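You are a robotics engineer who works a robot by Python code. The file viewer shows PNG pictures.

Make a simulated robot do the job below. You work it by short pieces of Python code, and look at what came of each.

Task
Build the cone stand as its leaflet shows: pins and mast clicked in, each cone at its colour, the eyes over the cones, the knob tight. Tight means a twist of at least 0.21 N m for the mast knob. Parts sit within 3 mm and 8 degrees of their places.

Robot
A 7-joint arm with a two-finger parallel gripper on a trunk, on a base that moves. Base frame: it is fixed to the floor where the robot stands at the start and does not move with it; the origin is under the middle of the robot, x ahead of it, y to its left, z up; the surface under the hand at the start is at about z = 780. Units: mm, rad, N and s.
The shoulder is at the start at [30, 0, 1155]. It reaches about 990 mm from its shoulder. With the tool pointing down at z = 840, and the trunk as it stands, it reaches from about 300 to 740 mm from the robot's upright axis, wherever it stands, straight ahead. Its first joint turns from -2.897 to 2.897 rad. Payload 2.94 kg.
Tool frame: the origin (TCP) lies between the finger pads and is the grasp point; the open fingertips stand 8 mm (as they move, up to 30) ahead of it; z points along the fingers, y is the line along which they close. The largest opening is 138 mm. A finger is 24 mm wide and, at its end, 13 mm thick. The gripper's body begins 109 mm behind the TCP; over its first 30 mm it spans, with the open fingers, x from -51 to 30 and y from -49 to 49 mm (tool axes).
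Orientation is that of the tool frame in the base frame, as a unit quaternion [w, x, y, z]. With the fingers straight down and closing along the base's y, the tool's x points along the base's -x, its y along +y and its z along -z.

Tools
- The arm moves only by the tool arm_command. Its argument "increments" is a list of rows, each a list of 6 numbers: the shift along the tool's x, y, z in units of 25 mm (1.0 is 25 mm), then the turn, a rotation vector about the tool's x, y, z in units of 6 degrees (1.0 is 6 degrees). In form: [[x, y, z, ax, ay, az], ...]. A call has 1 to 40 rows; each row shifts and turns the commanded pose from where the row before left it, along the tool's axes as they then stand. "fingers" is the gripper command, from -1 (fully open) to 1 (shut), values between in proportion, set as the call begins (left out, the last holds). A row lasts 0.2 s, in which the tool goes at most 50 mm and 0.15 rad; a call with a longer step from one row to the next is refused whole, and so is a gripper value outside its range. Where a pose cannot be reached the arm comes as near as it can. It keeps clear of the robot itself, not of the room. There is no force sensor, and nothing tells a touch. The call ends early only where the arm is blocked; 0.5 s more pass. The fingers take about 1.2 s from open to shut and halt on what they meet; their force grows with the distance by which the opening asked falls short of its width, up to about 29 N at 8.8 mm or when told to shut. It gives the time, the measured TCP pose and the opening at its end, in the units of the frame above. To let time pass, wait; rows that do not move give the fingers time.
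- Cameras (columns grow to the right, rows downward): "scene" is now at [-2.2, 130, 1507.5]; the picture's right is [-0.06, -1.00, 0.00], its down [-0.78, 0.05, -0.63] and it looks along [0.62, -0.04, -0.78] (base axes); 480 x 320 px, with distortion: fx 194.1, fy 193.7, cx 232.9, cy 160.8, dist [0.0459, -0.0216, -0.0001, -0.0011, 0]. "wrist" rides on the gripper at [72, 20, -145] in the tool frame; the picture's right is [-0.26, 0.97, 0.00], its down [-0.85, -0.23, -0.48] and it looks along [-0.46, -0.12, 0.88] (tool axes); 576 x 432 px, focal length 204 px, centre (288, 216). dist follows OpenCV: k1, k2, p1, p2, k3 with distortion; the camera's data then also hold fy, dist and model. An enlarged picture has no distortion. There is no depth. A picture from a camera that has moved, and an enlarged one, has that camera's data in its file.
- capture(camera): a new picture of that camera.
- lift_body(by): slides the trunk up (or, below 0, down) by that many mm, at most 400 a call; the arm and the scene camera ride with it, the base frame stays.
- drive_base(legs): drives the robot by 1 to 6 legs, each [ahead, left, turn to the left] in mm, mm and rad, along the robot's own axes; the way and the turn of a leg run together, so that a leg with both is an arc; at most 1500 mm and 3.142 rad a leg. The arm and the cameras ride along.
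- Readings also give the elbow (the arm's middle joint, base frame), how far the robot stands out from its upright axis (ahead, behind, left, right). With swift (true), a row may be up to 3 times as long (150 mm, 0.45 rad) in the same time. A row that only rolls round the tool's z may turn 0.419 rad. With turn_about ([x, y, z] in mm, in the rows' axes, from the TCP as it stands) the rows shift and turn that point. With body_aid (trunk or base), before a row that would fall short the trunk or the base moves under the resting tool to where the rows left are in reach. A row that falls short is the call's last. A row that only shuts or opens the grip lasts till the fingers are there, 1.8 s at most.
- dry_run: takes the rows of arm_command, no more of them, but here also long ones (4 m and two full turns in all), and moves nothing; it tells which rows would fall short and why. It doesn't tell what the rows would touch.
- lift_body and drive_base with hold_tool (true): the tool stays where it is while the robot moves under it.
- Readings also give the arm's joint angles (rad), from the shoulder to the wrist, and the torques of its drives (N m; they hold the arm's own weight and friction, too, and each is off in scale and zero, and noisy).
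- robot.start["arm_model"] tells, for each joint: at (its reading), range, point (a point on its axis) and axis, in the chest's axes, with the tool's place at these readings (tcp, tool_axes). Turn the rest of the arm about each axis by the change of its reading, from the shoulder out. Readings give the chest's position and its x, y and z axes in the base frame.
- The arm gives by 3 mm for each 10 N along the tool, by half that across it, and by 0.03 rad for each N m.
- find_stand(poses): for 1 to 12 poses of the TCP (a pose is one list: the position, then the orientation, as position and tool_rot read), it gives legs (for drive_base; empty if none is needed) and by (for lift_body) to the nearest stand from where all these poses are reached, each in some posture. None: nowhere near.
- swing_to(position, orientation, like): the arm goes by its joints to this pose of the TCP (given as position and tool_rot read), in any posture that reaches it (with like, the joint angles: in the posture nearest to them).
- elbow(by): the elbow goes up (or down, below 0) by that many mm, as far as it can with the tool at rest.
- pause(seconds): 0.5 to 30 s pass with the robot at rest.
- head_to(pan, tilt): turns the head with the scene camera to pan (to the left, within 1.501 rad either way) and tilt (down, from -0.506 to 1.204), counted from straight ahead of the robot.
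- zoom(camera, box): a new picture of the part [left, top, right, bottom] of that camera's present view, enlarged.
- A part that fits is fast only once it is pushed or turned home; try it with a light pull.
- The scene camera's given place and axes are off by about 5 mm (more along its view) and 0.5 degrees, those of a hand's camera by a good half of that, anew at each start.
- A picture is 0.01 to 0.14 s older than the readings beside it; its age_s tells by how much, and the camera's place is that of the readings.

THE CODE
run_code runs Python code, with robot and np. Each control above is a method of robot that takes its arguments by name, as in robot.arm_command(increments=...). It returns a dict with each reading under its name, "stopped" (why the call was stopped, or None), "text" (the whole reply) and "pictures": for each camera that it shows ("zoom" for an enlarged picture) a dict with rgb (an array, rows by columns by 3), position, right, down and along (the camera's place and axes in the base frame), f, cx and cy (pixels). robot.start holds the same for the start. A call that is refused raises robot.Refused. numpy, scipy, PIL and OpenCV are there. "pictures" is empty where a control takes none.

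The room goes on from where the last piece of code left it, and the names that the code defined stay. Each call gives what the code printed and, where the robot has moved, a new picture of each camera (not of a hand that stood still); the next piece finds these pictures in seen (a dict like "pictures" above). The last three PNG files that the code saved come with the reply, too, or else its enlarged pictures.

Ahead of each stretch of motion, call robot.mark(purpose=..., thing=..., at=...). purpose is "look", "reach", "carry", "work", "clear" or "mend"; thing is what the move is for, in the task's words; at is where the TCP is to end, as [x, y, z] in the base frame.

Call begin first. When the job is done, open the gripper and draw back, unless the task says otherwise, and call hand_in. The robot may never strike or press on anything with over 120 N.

Request:
begin()

```text
The code runs in /workdir/runs/start0.
clock: 0.0
position: [402.4, -9.9, 1054.4]
tool_rot: [0.0, 0.0, 1.0, 0.0]
grip_width: 137.7
joint angles: [0.007, 0.106, -0.021, 2.11, 0.003, 0.927, -0.03]
joint torques: [0.72, -6.12, -0.23, -4.42, 0.12, -0.07, -0.16]
elbow: [99.2, -1.7, 1508.2]
trunk travel left (down, up): [-375.0, 79.0]
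robot x, y, heading: [-0.9, 0.6, -0.001]
stands out: [453.0, 283.0, 283.0, 283.0]
chest position: [-0.8, 0.9, 1154.5]
chest axes: [[1.0, 0.0, 0.0], [0.0, 1.0, 0.0], [0.0, 0.0, 1.0]]
head pan, tilt: [-0.065, 0.895]
at 0 s; pictures: scene, wrist
```

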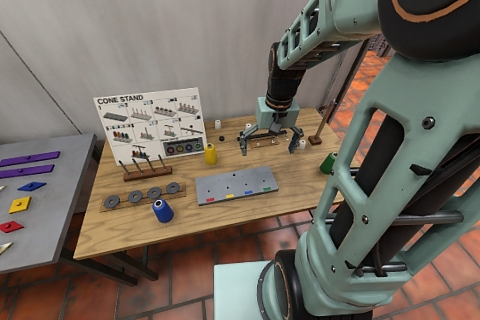

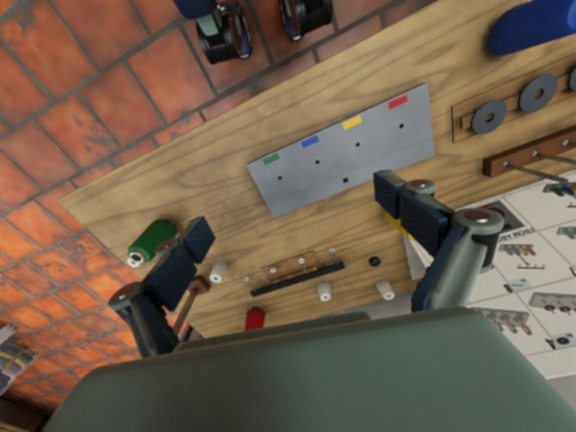

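```python
import json
print(robot.start.keys())
print(robot.start['text'])
print(robot.start['arm_model'])
from PIL import Image
def save(p,name):
    Image.fromarray(p['rgb']).save(name)
r=robot.zoom(camera='scene',box=[88,82,214,166])
p=r['pictures']['zoom']; print({k:v for k,v in p.items() if k!='rgb'}, p['rgb'].shape)
save(p,'leaf.png')
r=robot.zoom(camera='scene',box=[90,140,230,233])
save(r['pictures']['zoom'],'left.png')
r=robot.zoom(camera='scene',box=[190,105,350,212])
save(r['pictures']['zoom'],'right.png')
```

```text
dict_keys(['stopped', 'text', 'clock', 'position', 'tool_rot', 'grip_width', 'joint angles', 'joint torques', 'elbow', 'trunk travel left (down, up)', 'robot x, y, heading', 'stands out', 'chest position', 'chest axes', 'head pan, tilt', 'pictures', 'arm_model'])
clock: 0.0
position: [402.4, -9.9, 1054.4]
tool_rot: [0.0, 0.0, 1.0, 0.0]
grip_width: 137.7
joint angles: [0.007, 0.106, -0.021, 2.11, 0.003, 0.927, -0.03]
joint torques: [0.72, -6.12, -0.23, -4.42, 0.12, -0.07, -0.16]
elbow: [99.2, -1.7, 1508.2]
trunk travel left (down, up): [-375.0, 79.0]
robot x, y, heading: [-0.9, 0.6, -0.001]
stands out: [453.0, 283.0, 283.0, 283.0]
chest position: [-0.8, 0.9, 1154.5]
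chest axes: [[1.0, 0.0, 0.0], [0.0, 1.0, 0.0], [0.0, 0.0, 1.0]]
head pan, tilt: [-0.065, 0.895]
{'at': [0.00716, 0.10559, -0.02094, 2.10975, 0.00279, 0.92625, -0.02967], 'range': [[-2.86234, 2.86234], [-1.46608, 2.05949], [-2.56563, 2.56563], [0.03491, 2.56563], [-2.86234, 2.86234], [-2.00713, 2.00713], [-3.00197, 3.00197]], 'point': [[30.0, 0.0, -140.0], [30.0, 0.0, 0.0], [41.4, -0.1, 107.4], [102.0, -1.2, 354.4], [212.0, -4.4, 314.4], [402.2, -10.1, 171.4], [402.2, -10.1, 101.4]], 'axis': [[0.0, 0.0, -1.0], [0.0072, 1.0, 0.0], [0.1054, -0.0008, 0.9944], [0.0281, 0.9996, -0.0022], [0.799, -0.0238, -0.6008], [0.0298, 0.9996, 0.0], [0.0, 0.0, -1.0]], 'slides': [False, False, False, False, False, False, False], 'tcp': [402.2, -10.1, -100.6], 'tool_axes': [[-1.0, 0.0001, 0.0], [0.0001, 1.0, 0.0], [0.0, 0.0, -1.0]]}
{'position': array([  -2.2,  130. , 1507.5]), 'right': array([-0.0648, -0.9979,  0.    ]), 'down': array([-0.7784,  0.0505, -0.6257]), 'along': array([ 0.6244, -0.0405, -0.78  ]), 'f': 743.6, 'cx': 547.7, 'cy': 300.1, 'age_s': 0.029} (320, 480, 3)
at 0 s; pictures: leaf.png, left.png, right.png
```

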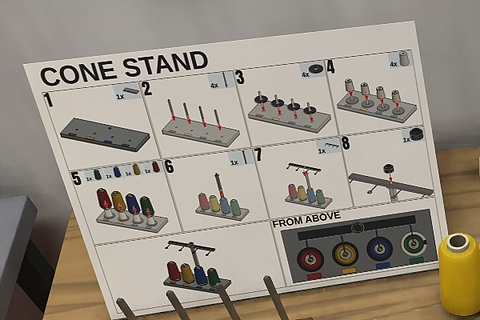

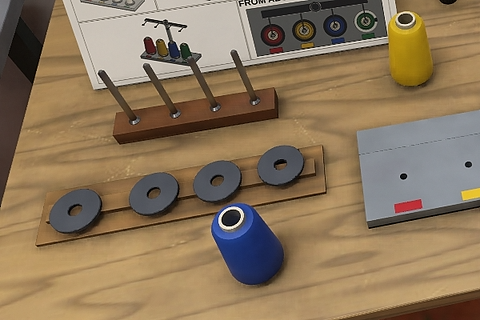

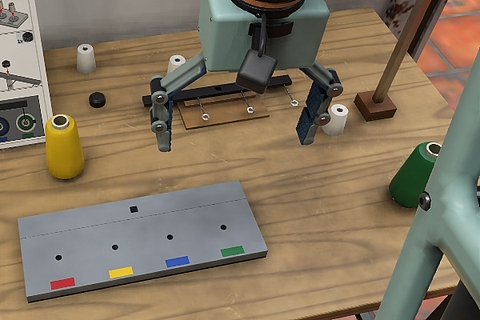

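```python
def Z(cam,box,name,scale=2):
    r=robot.zoom(camera=cam,box=box)
    p=r['pictures']['zoom']
    im=Image.fromarray(p['rgb'])
    if scale!=1: im=im.resize((int(im.width*scale),int(im.height*scale)),Image.LANCZOS)
    im.save(name)
    return p
Z('scene',[92,90,152,130],'a.png')
Z('scene',[145,86,205,126],'b.png')
Z('scene',[100,118,160,158],'c.png')
```

```text
at 0 s; pictures: a.png, b.png, c.png
```

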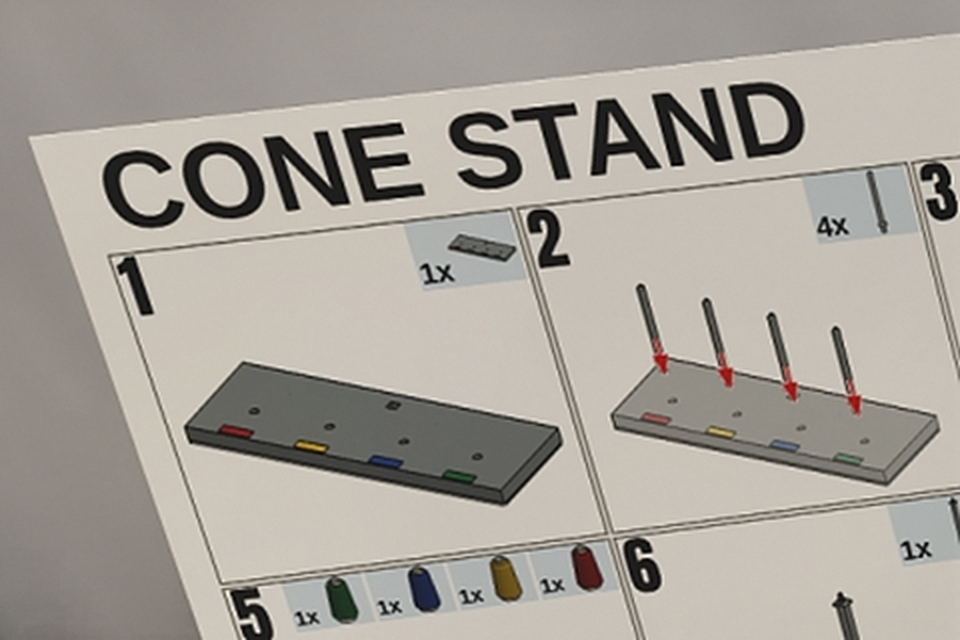

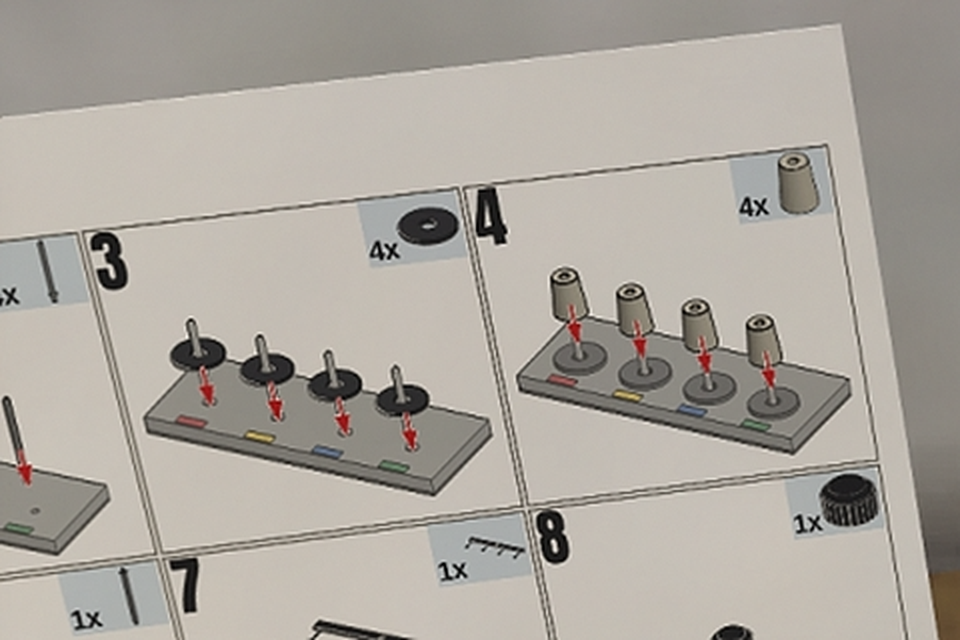

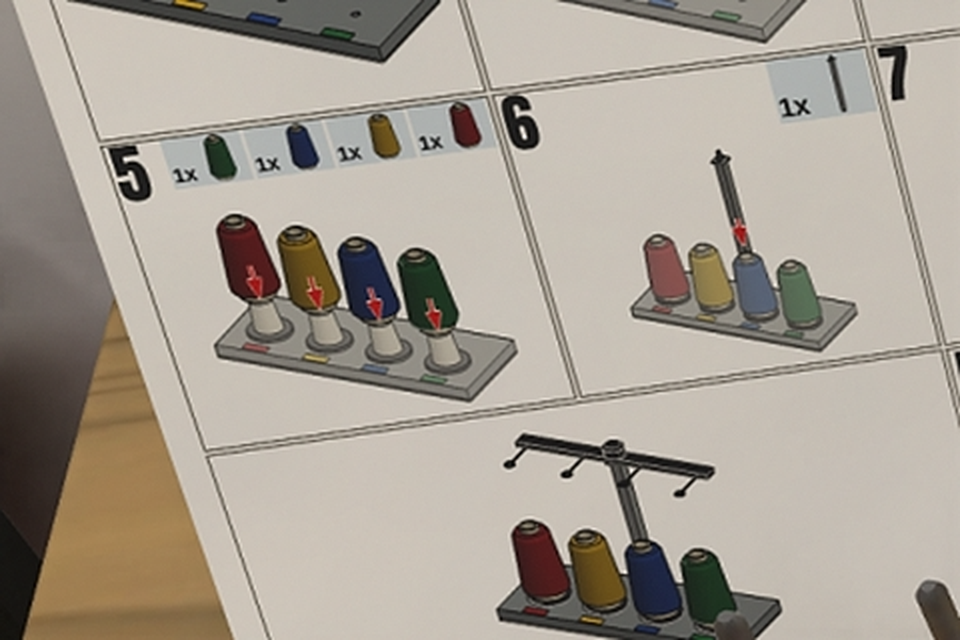

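```python
Z('scene',[148,112,208,152],'a.png')
Z('scene',[155,128,215,168],'b.png')
Z('scene',[200,112,290,172],'c.png')
```

```text
at 0 s; pictures: a.png, b.png, c.png
```

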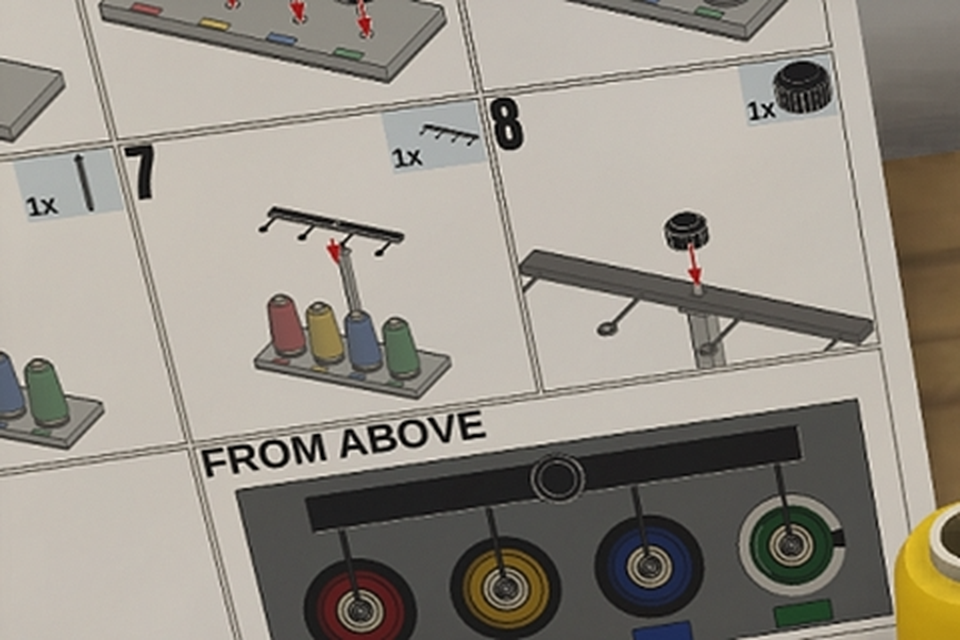

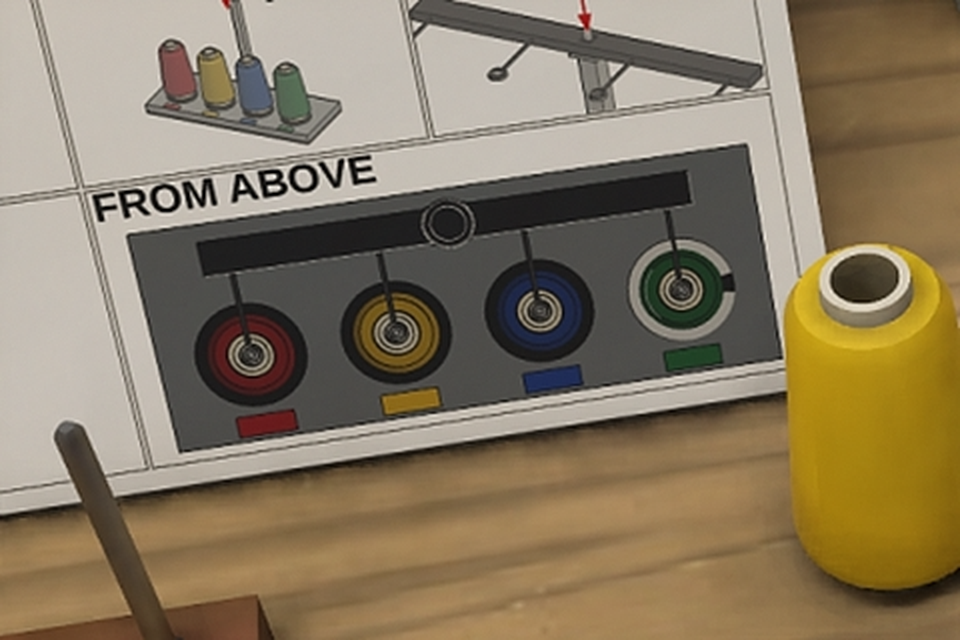

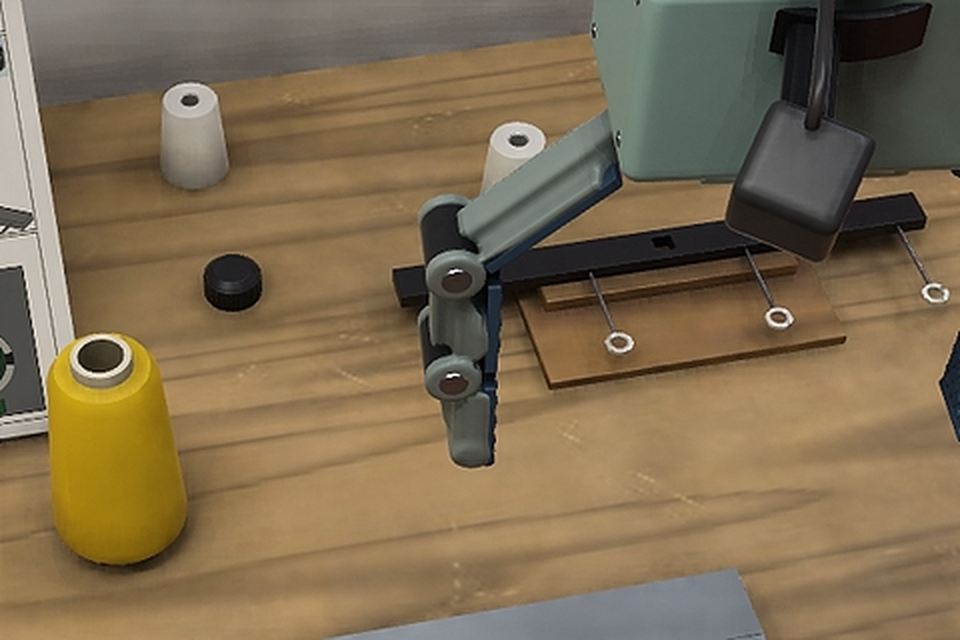

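```python
Z('scene',[275,100,365,160],'a.png')
Z('wrist',[110,200,290,335],'b.png')
Z('wrist',[240,220,420,355],'c.png')
```

```text
at 0 s; pictures: a.png, b.png, c.png
```

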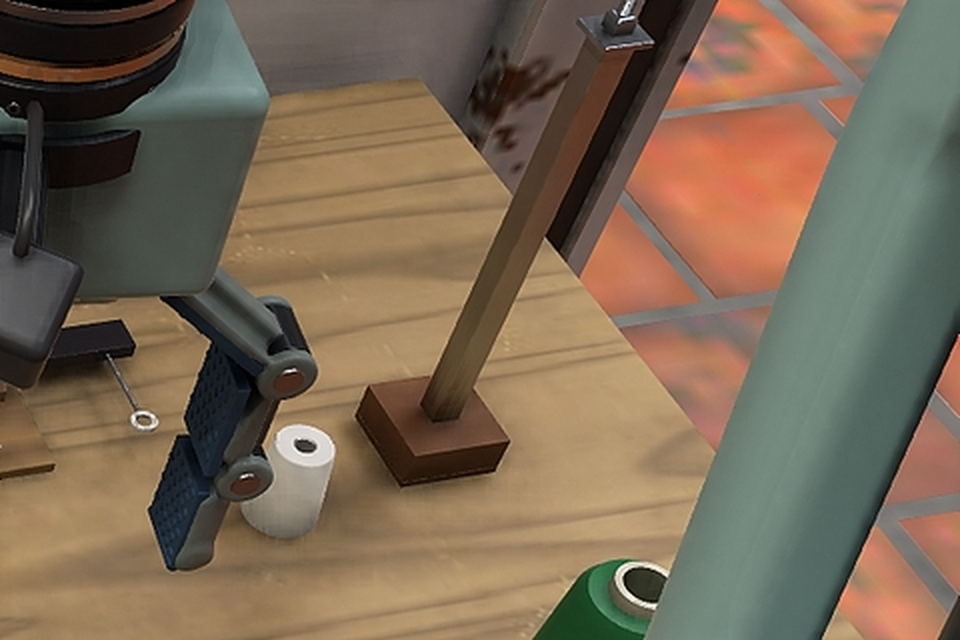

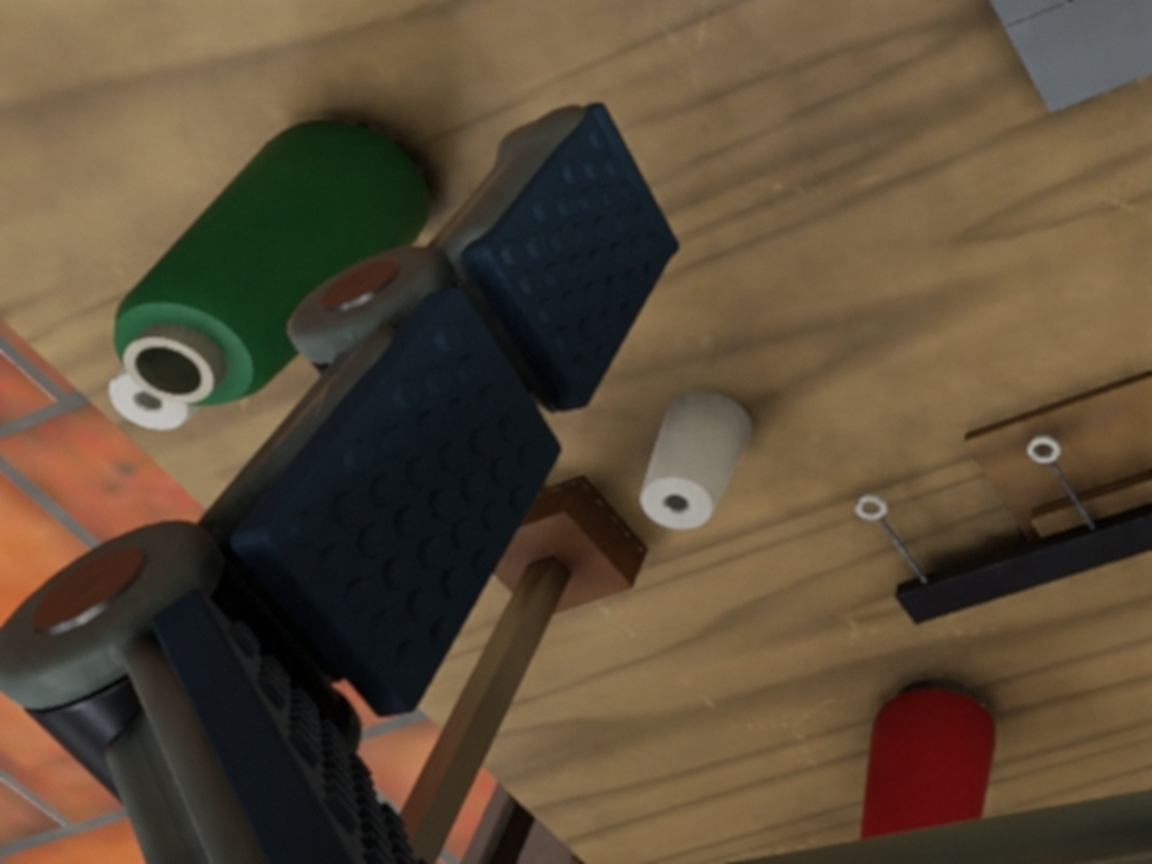

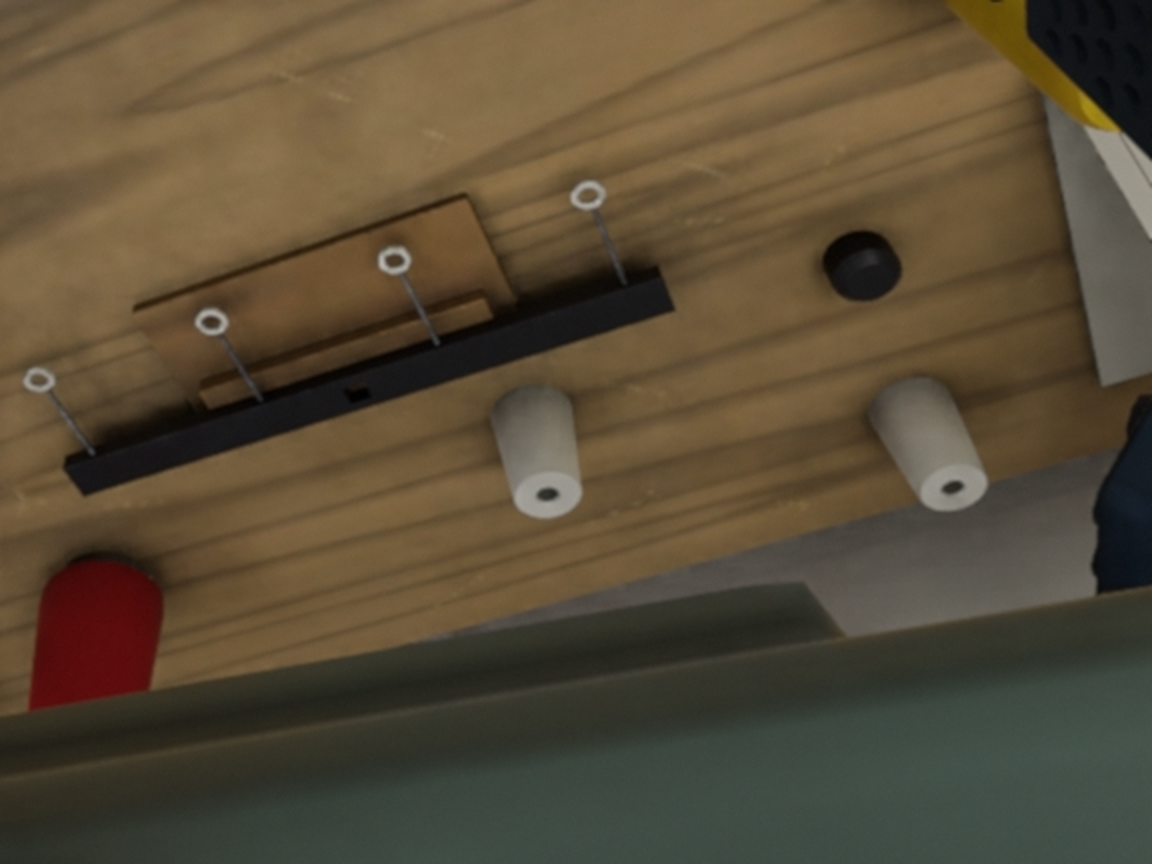

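```python
Z('scene',[112,148,178,192],'a.png')
Z('scene',[97,170,193,234],'b.png')
Z('scene',[190,155,286,219],'c.png')
```

```text
at 0 s; pictures: a.png, b.png, c.png
```

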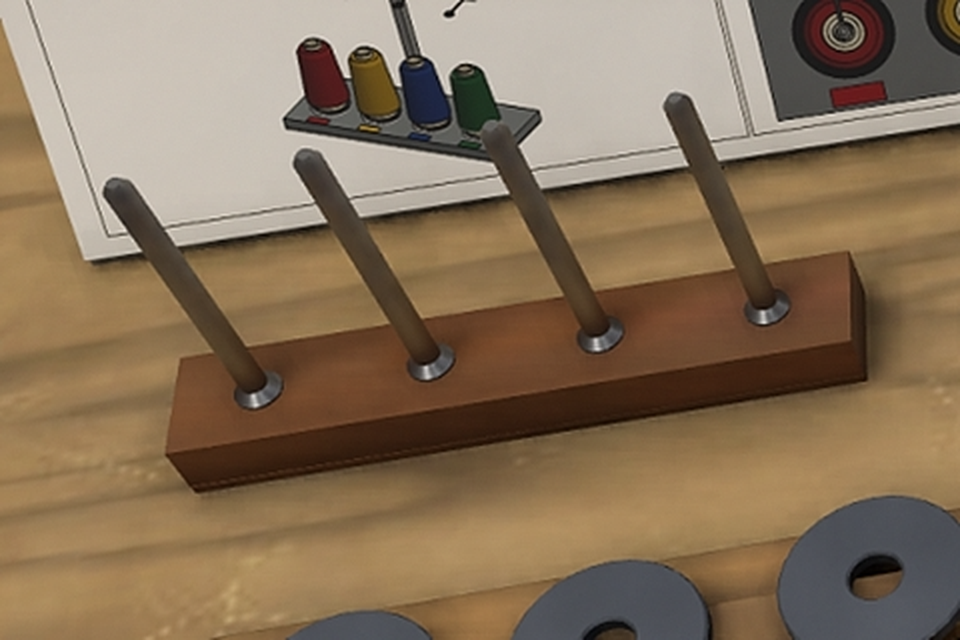

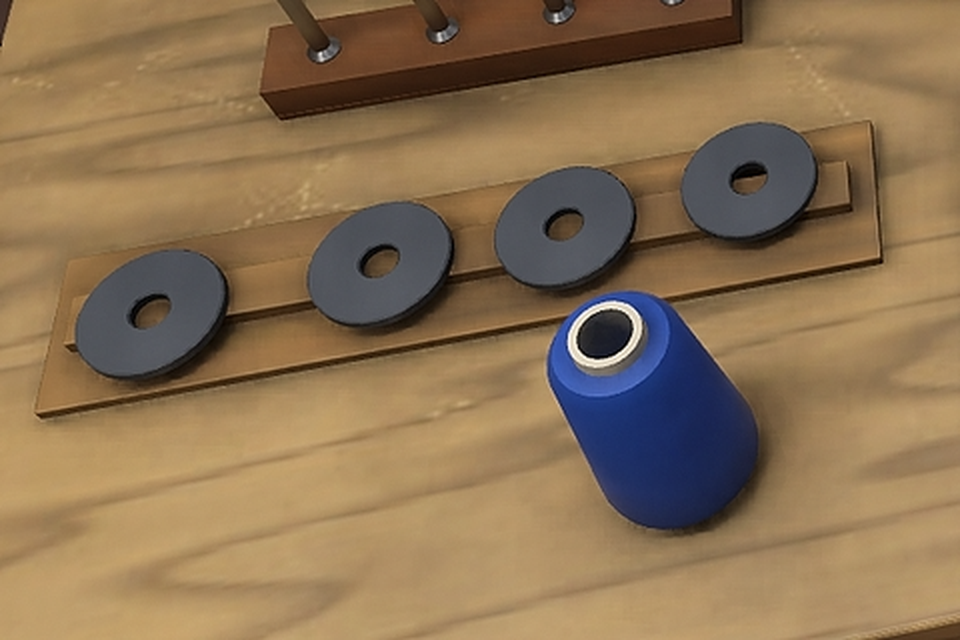

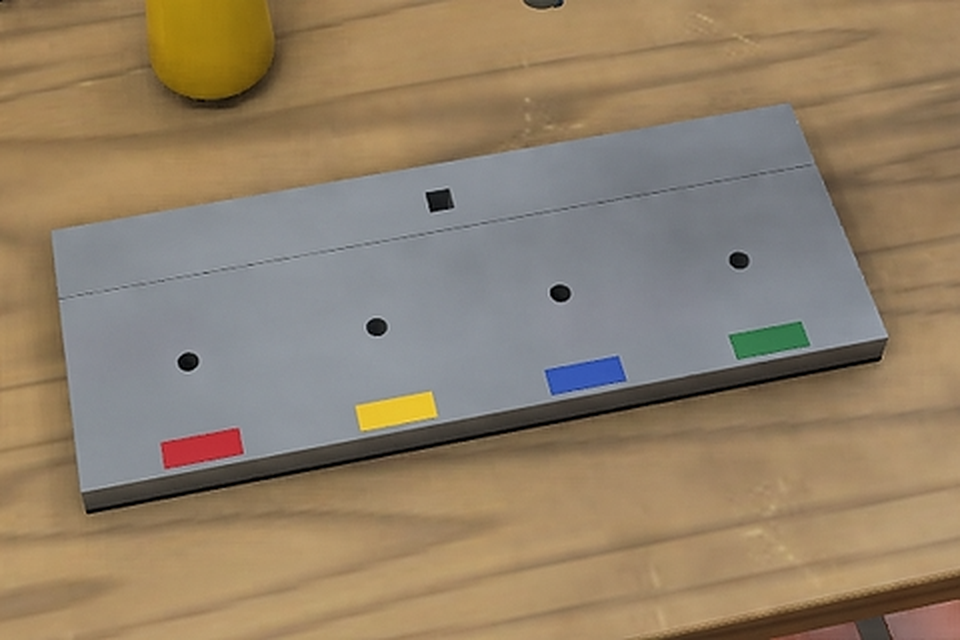

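```python
import cv2, pickle, time
from scipy.spatial.transform import Rotation as Rot
from scipy.optimize import least_squares
from PIL import ImageDraw
np.set_printoptions(precision=2,suppress=True,linewidth=160)
def ray(p,u,v):
    if 'dist' in p and p.get('dist') is not None:
        K=np.array([[p['f'],0,p['cx']],[0,p.get('fy',p['f']),p['cy']],[0,0,1]])
        x,y=cv2.undistortPoints(np.array([[[u,v]]],float),K,np.array(p['dist'],float))[0,0]
    else:
        x=(u-p['cx'])/p['f']; y=(v-p['cy'])/p['f']
    d=x*np.array(p['right'])+y*np.array(p['down'])+np.array(p['along'])
    return np.array(p['position'],float), d/np.linalg.norm(d)
def onz(p,u,v,z):
    o,d=ray(p,u,v); return o+d*(z-o[2])/d[2]
def proj(p,X):
    X=np.array(X,float)-p['position']
    x=X@p['right']/(X@p['along']); y=X@p['down']/(X@p['along'])
    if 'dist' in p and p.get('dist') is not None:
        k1,k2,p1,p2,k3=p['dist']; r2=x*x+y*y; k=1+k1*r2+k2*r2*r2+k3*r2**3
        x,y=x*k+2*p1*x*y+p2*(r2+2*x*x), y*k+p1*(r2+2*y*y)+2*p2*x*y
    return np.stack([p['cx']+p['f']*x,p['cy']+p.get('fy',p['f'])*y],-1)
def tri(rays):
    A=np.zeros((3,3));b=np.zeros(3)
    for o,d in rays:
        M=np.eye(3)-np.outer(d,d);A+=M;b+=M@o
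    X=np.linalg.solve(A,b)
    return X,[float(np.linalg.norm(np.cross(X-o,d))) for o,d in rays]
for k,p in robot.start['pictures'].items():
    print(k,{a:b for a,b in p.items() if a!='rgb'})
S0=robot.start['pictures']['scene']; W0=robot.start['pictures']['wrist']
ps=Z('scene',[190,155,286,219],'a.png'); print({a:b for a,b in ps.items() if a!='rgb'})
pw=Z('wrist',[240,75,440,225],'b.png'); print({a:b for a,b in pw.items() if a!='rgb'})
pw2=Z('wrist',[436,60,576,165+0],'c.png')
```

```text
scene {'position': array([  -2.2,  130. , 1507.5]), 'right': array([-0.06, -1.  ,  0.  ]), 'down': array([-0.78,  0.05, -0.63]), 'along': array([ 0.62, -0.04, -0.78]), 'f': 194.1, 'cx': 232.9, 'cy': 160.8, 'fy': 193.7, 'dist': array([ 0.05, -0.02, -0.  , -0.  ,  0.  ]), 'model': 'radial', 'age_s': 0.029}
wrist {'position': array([ 329.8,    9.6, 1198.2]), 'right': array([0.26, 0.97, 0.  ]), 'down': array([ 0.85, -0.23,  0.48]), 'along': array([ 0.46, -0.12, -0.88]), 'f': 204.0, 'cx': 288.0, 'cy': 216.0, 'age_s': 0.013}
{'position': array([  -2.2,  130. , 1507.5]), 'right': array([-0.06, -1.  ,  0.  ]), 'down': array([-0.78,  0.05, -0.63]), 'along': array([ 0.62, -0.04, -0.78]), 'f': 972.3, 'cx': 214.3, 'cy': 28.9, 'age_s': 0.029}
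{'position': array([ 329.8,    9.6, 1198.2]), 'right': array([0.26, 0.97, 0.  ]), 'down': array([ 0.85, -0.23,  0.48]), 'along': array([ 0.46, -0.12, -0.88]), 'f': 587.6, 'cx': 138.2, 'cy': 406.1, 'age_s': 0.013}
at 0 s; pictures: a.png, b.png, c.png
```

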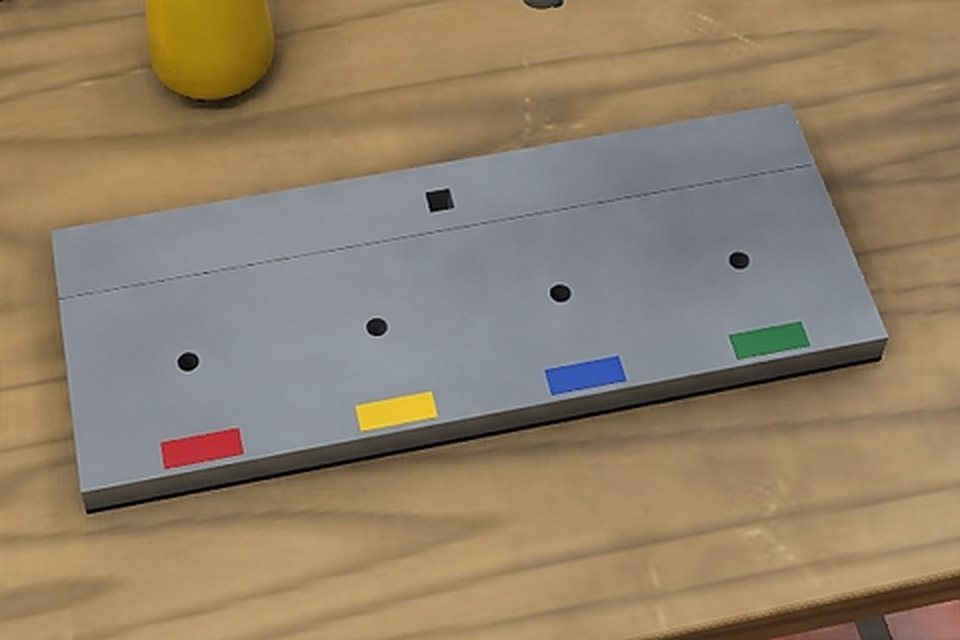

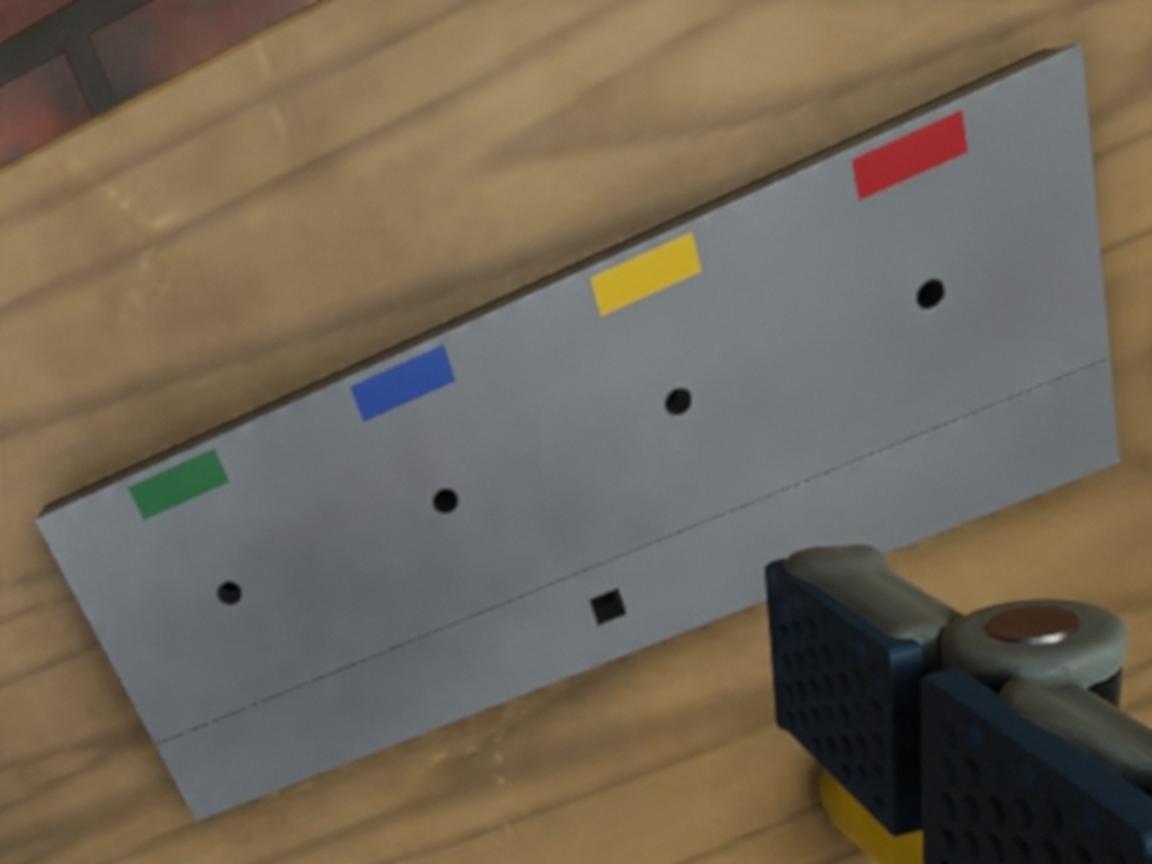

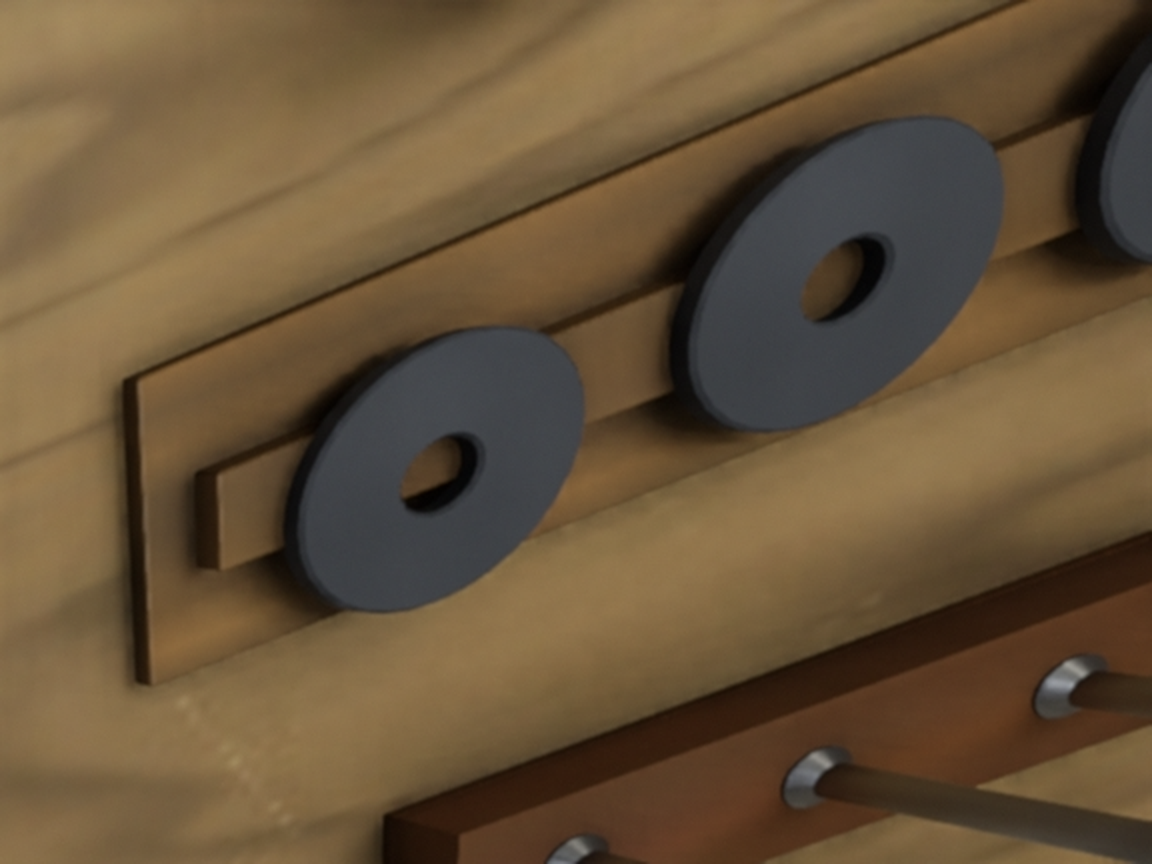

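```python
def blob(p,u,v,r=12,dark=True):
    g=p['rgb'].astype(float).mean(2)
    u0,v0=int(u),int(v)
    x0,y0=max(u0-r,0),max(v0-r,0)
    sub=g[y0:v0+r+1,x0:u0+r+1]
    if not dark: sub=-sub
    bg=np.median(np.r_[sub[0],sub[-1],sub[:,0],sub[:,-1]]); lo=np.percentile(sub,3)
    w=np.clip((bg-sub)/(bg-lo),0,1); w=np.clip((w-0.3)/0.4,0,1)
    yy,xx=np.mgrid[:sub.shape[0],:sub.shape[1]]
    return (w*xx).sum()/w.sum()+x0+0.5,(w*yy).sum()/w.sum()+y0+0.5,w.sum()
sp={'hR':(188,362),'hY':(376,327),'hB':(560,293),'hG':(739,260),'hM':(440,200)}
wp={'hR':(930,293),'hY':(678,401),'hB':(445,501),'hG':(229,593),'hM':(608,606)}
OBS=[]  # (name, pic, u, v)
for k in sp:
    a=blob(ps,sp[k][0]/2,sp[k][1]/2); b=blob(pw,wp[k][0]/2,wp[k][1]/2,14)
    X,e=tri([ray(ps,*a[:2]),ray(pw,*b[:2])])
    print(k,X,np.round(e,1),'| scene z=800',onz(ps,*a[:2],800),'wrist',onz(pw,*b[:2],800), 'dia',2*np.sqrt(b[2]/np.pi)*np.linalg.norm(X-pw['position'])/pw['f'])
for s,w in [((52,231),(1119,461)),((790,104),(197,821)),((887,337),(37,520)),((83,492),(1081,44))]:
    print(tri([ray(ps,s[0]/2,s[1]/2),ray(pw,w[0]/2,w[1]/2)]))
print(onz(ps,87/2,514/2,780),onz(ps,884/2,360/2,780))
```

```text
hR [417.91 204.63 785.17] [0.1 0.1] | scene z=800 [409.38 203.17 800.  ] wrist [414.66 197.53 800.  ] dia 10.599462420645876
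hY [431.08 123.8  782.22] [0.6 0.6] | scene z=800 [420.91 124.38 800.  ] wrist [426.37 118.45 800.  ] dia 9.639396075191197
hB [444.49  42.08 779.04] [1.3 1.3] | scene z=800 [432.42  45.69 800.  ] wrist [438.08  39.36 800.  ] dia 8.760394319823567
hG [457.23 -40.34 777.77] [2.4 2.4] | scene z=800 [443.91 -32.93 800.  ] wrist [449.81 -39.87 800.  ] dia 8.591995885309217
hM [499.11  92.17 776.67] [0.4 0.4] | scene z=800 [483.41  93.62 800.  ] wrist [489.48  87.34 800.  ] dia 12.339664231761786
(array([488.74, 266.16, 785.51]), [0.5375314445029367, 0.5375314445027991])
(array([553.58, -83.15, 762.89]), [2.644196695502025, 2.644196695501985])
(array([411.27, -96.55, 784.5 ]), [3.269756419541424, 3.2697564195414057])
(array([359.07, 245.82, 788.55]), [0.034512093539390006, 0.03451209353944289])
[353.53 245.11 780.  ] [402.72 -90.88 780.  ]
at 0 s; pictures: none, as the robot has not moved
```

```python
def vert_top(p,u,v,xy):
    o,d=ray(p,u,v); t=((np.array(xy[:2])-o[:2])@d[:2])/(d[:2]@d[:2]); X=o+t*d
    return X, np.linalg.norm(X[:2]-xy[:2])
pp=Z('scene',[112,148,178,192],'a.png')
# rack corners
b=onz(pp,197/2,491/2,780); print('rack FL bottom',b,vert_top(pp,166/2,454/2,b))
b=onz(pp,867/2,380/2,780); print('rack FR bottom',b,vert_top(pp,851/2,340/2,b))
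for (cu,cv),(tu,tv) in [((258,390),(116,187)),((431,361),(307,158)),((600,334),(494,130)),((767,308),(678,101))]:
    for z in (808,):
        b=onz(pp,cu/2,cv/2,z); print(b,vert_top(pp,tu/2,tv/2,b))
pd=Z('scene',[97,170,193,234],'b.png')
for c in [(150,312),(380,262),(564,225),(749,178)]:
    print('disc',onz(pd,c[0]/2,c[1]/2,798))
print('disc dia',np.linalg.norm(onz(pd,681/2,190/2,798)-onz(pd,817/2,170/2,798)))
print('blue top',onz(pd,606/2,333/2,890))
print(robot.start['position'],robot.start['tool_rot'])
r=robot.capture(camera='wrist'); print(r.keys()); print(r['text'])
np.set_printoptions(precision=5); print(r['pictures']['wrist']['right'],r['pictures']['wrist']['position']); np.set_printoptions(precision=2)
pw3=Z('wrist',[456,110,576,200],'c.png')
```

```text
rack FL bottom [492.19 568.63 780.  ] (array([491.93, 568.92, 800.75]), np.float64(0.38534289279029066))
rack FR bottom [520.36 371.12 780.  ] (array([520.46, 370.89, 801.26]), np.float64(0.2501967532809178))
[508.39 543.4  808.  ] (array([508.91, 542.75, 904.52]), np.float64(0.8357805155902435))
[515.81 494.08 808.  ] (array([516.23, 493.49, 904.19]), np.float64(0.7253886004955211))
[522.68 445.06 808.  ] (array([523.16, 444.25, 904.12]), np.float64(0.9435804222098251))
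[529.3  395.86 808.  ] (array([529.87, 394.71, 904.91]), np.float64(1.2814403536861112))
disc [390.26 585.02 798.  ]
disc [407.09 498.68 798.  ]
disc [419.57 427.09 798.  ]
disc [437.24 353.74 798.  ]
disc dia 56.04980827080827
blue top [321.   366.18 890.  ]
[402.4, -9.9, 1054.4] [0.0, 0.0, 1.0, 0.0]
dict_keys(['stopped', 'text', 'taken', 'pictures'])
taken
[0.262  0.9651 0.0002] [ 329.8    9.6 1198.2]
at 0 s; pictures: a.png, b.png, c.png
```

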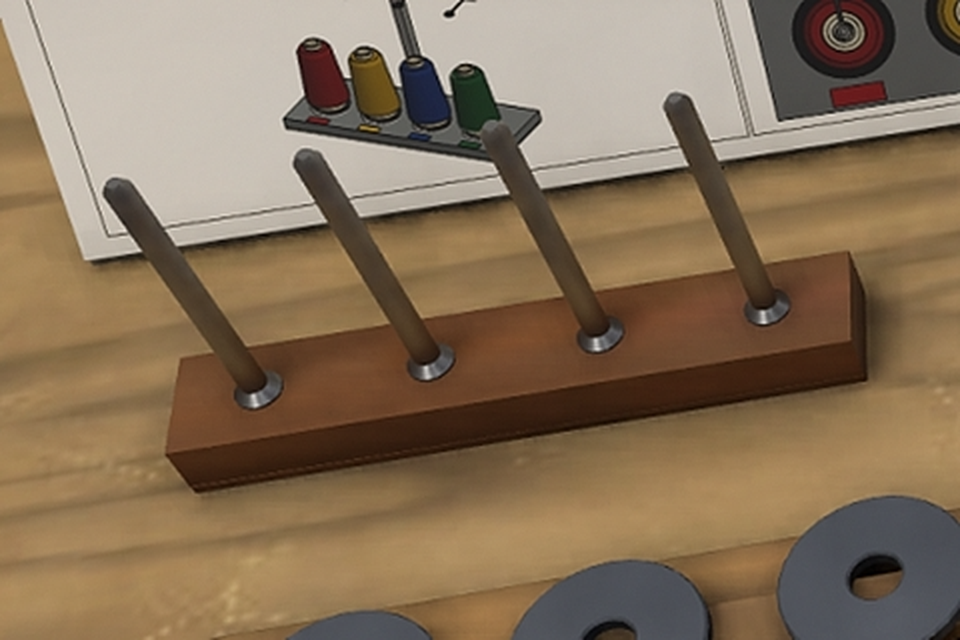

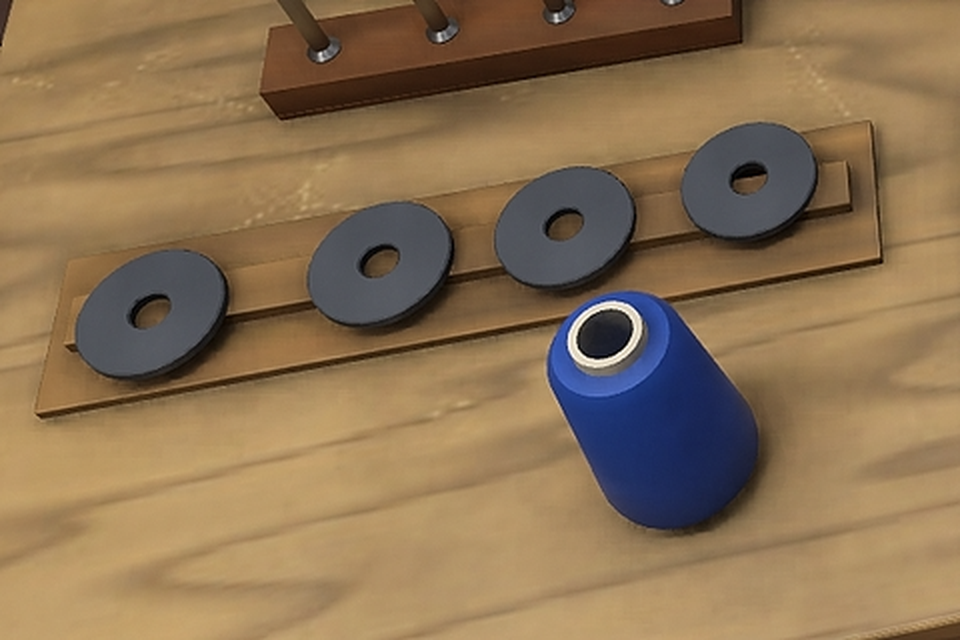

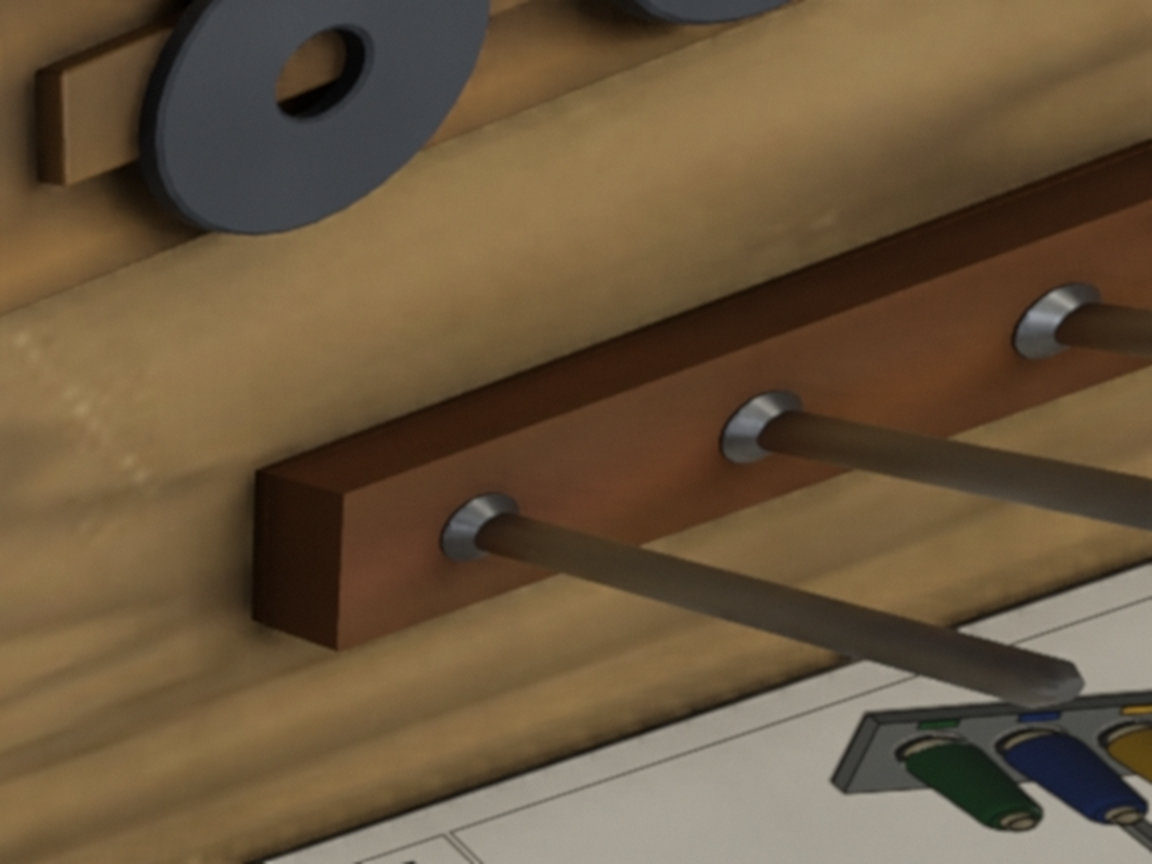

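```python
pl=Z('scene',[88,82,214,166],'a.png')
print('leaflet bottom', onz(pp,88/2,262/2,780), onz(pl,441,287,780))
print('table front', onz(S0,75,258,780),onz(S0,315,205,780),'back',onz(S0,225,120,780),onz(S0,316,108,780))
pa=Z('scene',[200,112,290,172],'b.png')
for n,b,t in [('ad1',(196,165),(190,100)),('yellow',(119,517),(101,354)),('knob',(233,290),(232,272))]:
    B=onz(pa,b[0]/2,b[1]/2,780); print(n,B,vert_top(pa,t[0]/2,t[1]/2,B))
print('ad2',onz(pa,518/2,140/2,830),'armhole',onz(pa,663/2,242/2,800))
pm=Z('scene',[275,100,365,160],'c.png')
B=onz(pm,402/2,486/2,780); print('mast block',B,vert_top(pm,400/2,458/2,B))
B=onz(pm,443/2,411/2,803); print('mast',B,vert_top(pm,616/2,35/2,B))
B=onz(pm,281/2,505/2,780); print('ad3',B,vert_top(pm,305/2,445/2,B))
print('green top',onz(pm,643/2,585/2,885))
pwb=robot.zoom(camera='wrist',box=[110,200,290,335])['pictures']['zoom']
print('wrist: green',onz(pwb,168/2,368/2,885),'ad4',onz(pwb,148/2,401/2,830),'ad3',onz(pwb,676/2,503/2,830),'red',onz(pwb,934/2,730/2,780),'mast',onz(pwb,548/2,572/2,803))
pwc=robot.zoom(camera='wrist',box=[240,220,420,355])['pictures']['zoom']
print('wrist: ad2',onz(pwc,547/2,494/2,830),'ad1',onz(pwc,953/2,487/2,830),'knob',onz(pwc,864/2,272/2,795),'arm',onz(pwc,358/2,395/2,800))
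print(tri([ray(pa,190/2,100/2),ray(pwc,953/2,487/2)]),tri([ray(pa,518/2,140/2),ray(pwc,547/2,494/2)]),tri([ray(pa,663/2,242/2),ray(pwc,358/2,395/2)]))
```

```text
leaflet bottom [583.38 627.86 780.  ] [610.29 226.31 780.  ]
table front [195.15 649.1  780.  ] [ 330.16 -223.57  780.  ] back [884.74 118.07 780.  ] [ 958.72 -438.73  780.  ]
ad1 [822.49 157.79 780.  ] (array([822.47, 158.29, 823.32]), np.float64(0.4985960673382457))
yellow [588.69 196.65 780.  ] (array([588.9 , 194.74, 886.4 ]), np.float64(1.9234238379479822))
knob [729.39 141.19 780.  ] (array([729.39, 141.13, 792.37]), np.float64(0.06185819530062527))
ad2 [773.83  -2.41 830.  ] armhole [728.76 -70.63 800.  ]
mast block [ 653.26 -317.34  780.  ] (array([ 656.65, -312.29,  796.07]), np.float64(6.084494006061294))
mast [ 679.45 -338.4   803.  ] (array([ 679.78, -337.91, 1013.04]), np.float64(0.5895873684391634))
ad3 [ 644.87 -256.02  780.  ] (array([ 644.86, -256.04,  820.63]), np.float64(0.017861278814676362))
green top [ 500.19 -330.51  885.  ]
wrist: green [ 505.13 -346.58  885.  ] ad4 [ 547.48 -425.53  830.  ] ad3 [ 645.09 -260.66  830.  ] red [ 861.83 -239.62  780.  ] mast [ 690.95 -350.45  803.  ]
wrist: ad2 [781.68 -11.39 830.  ] ad1 [820.99 149.08 830.  ] knob [730.38 132.2  795.  ] arm [738.   -79.06 800.  ]
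(array([849.26, 158.4 , 805.03]), [3.1189983939344597, 3.118998393934443]) (array([825.78, -12.22, 789.42]), [3.8354971850839785, 3.8354971850841983]) (array([ 867.52, -107.89,  669.67]), [2.8681754711907335, 2.8681754711907264])
at 0 s; pictures: a.png, b.png, c.png
```

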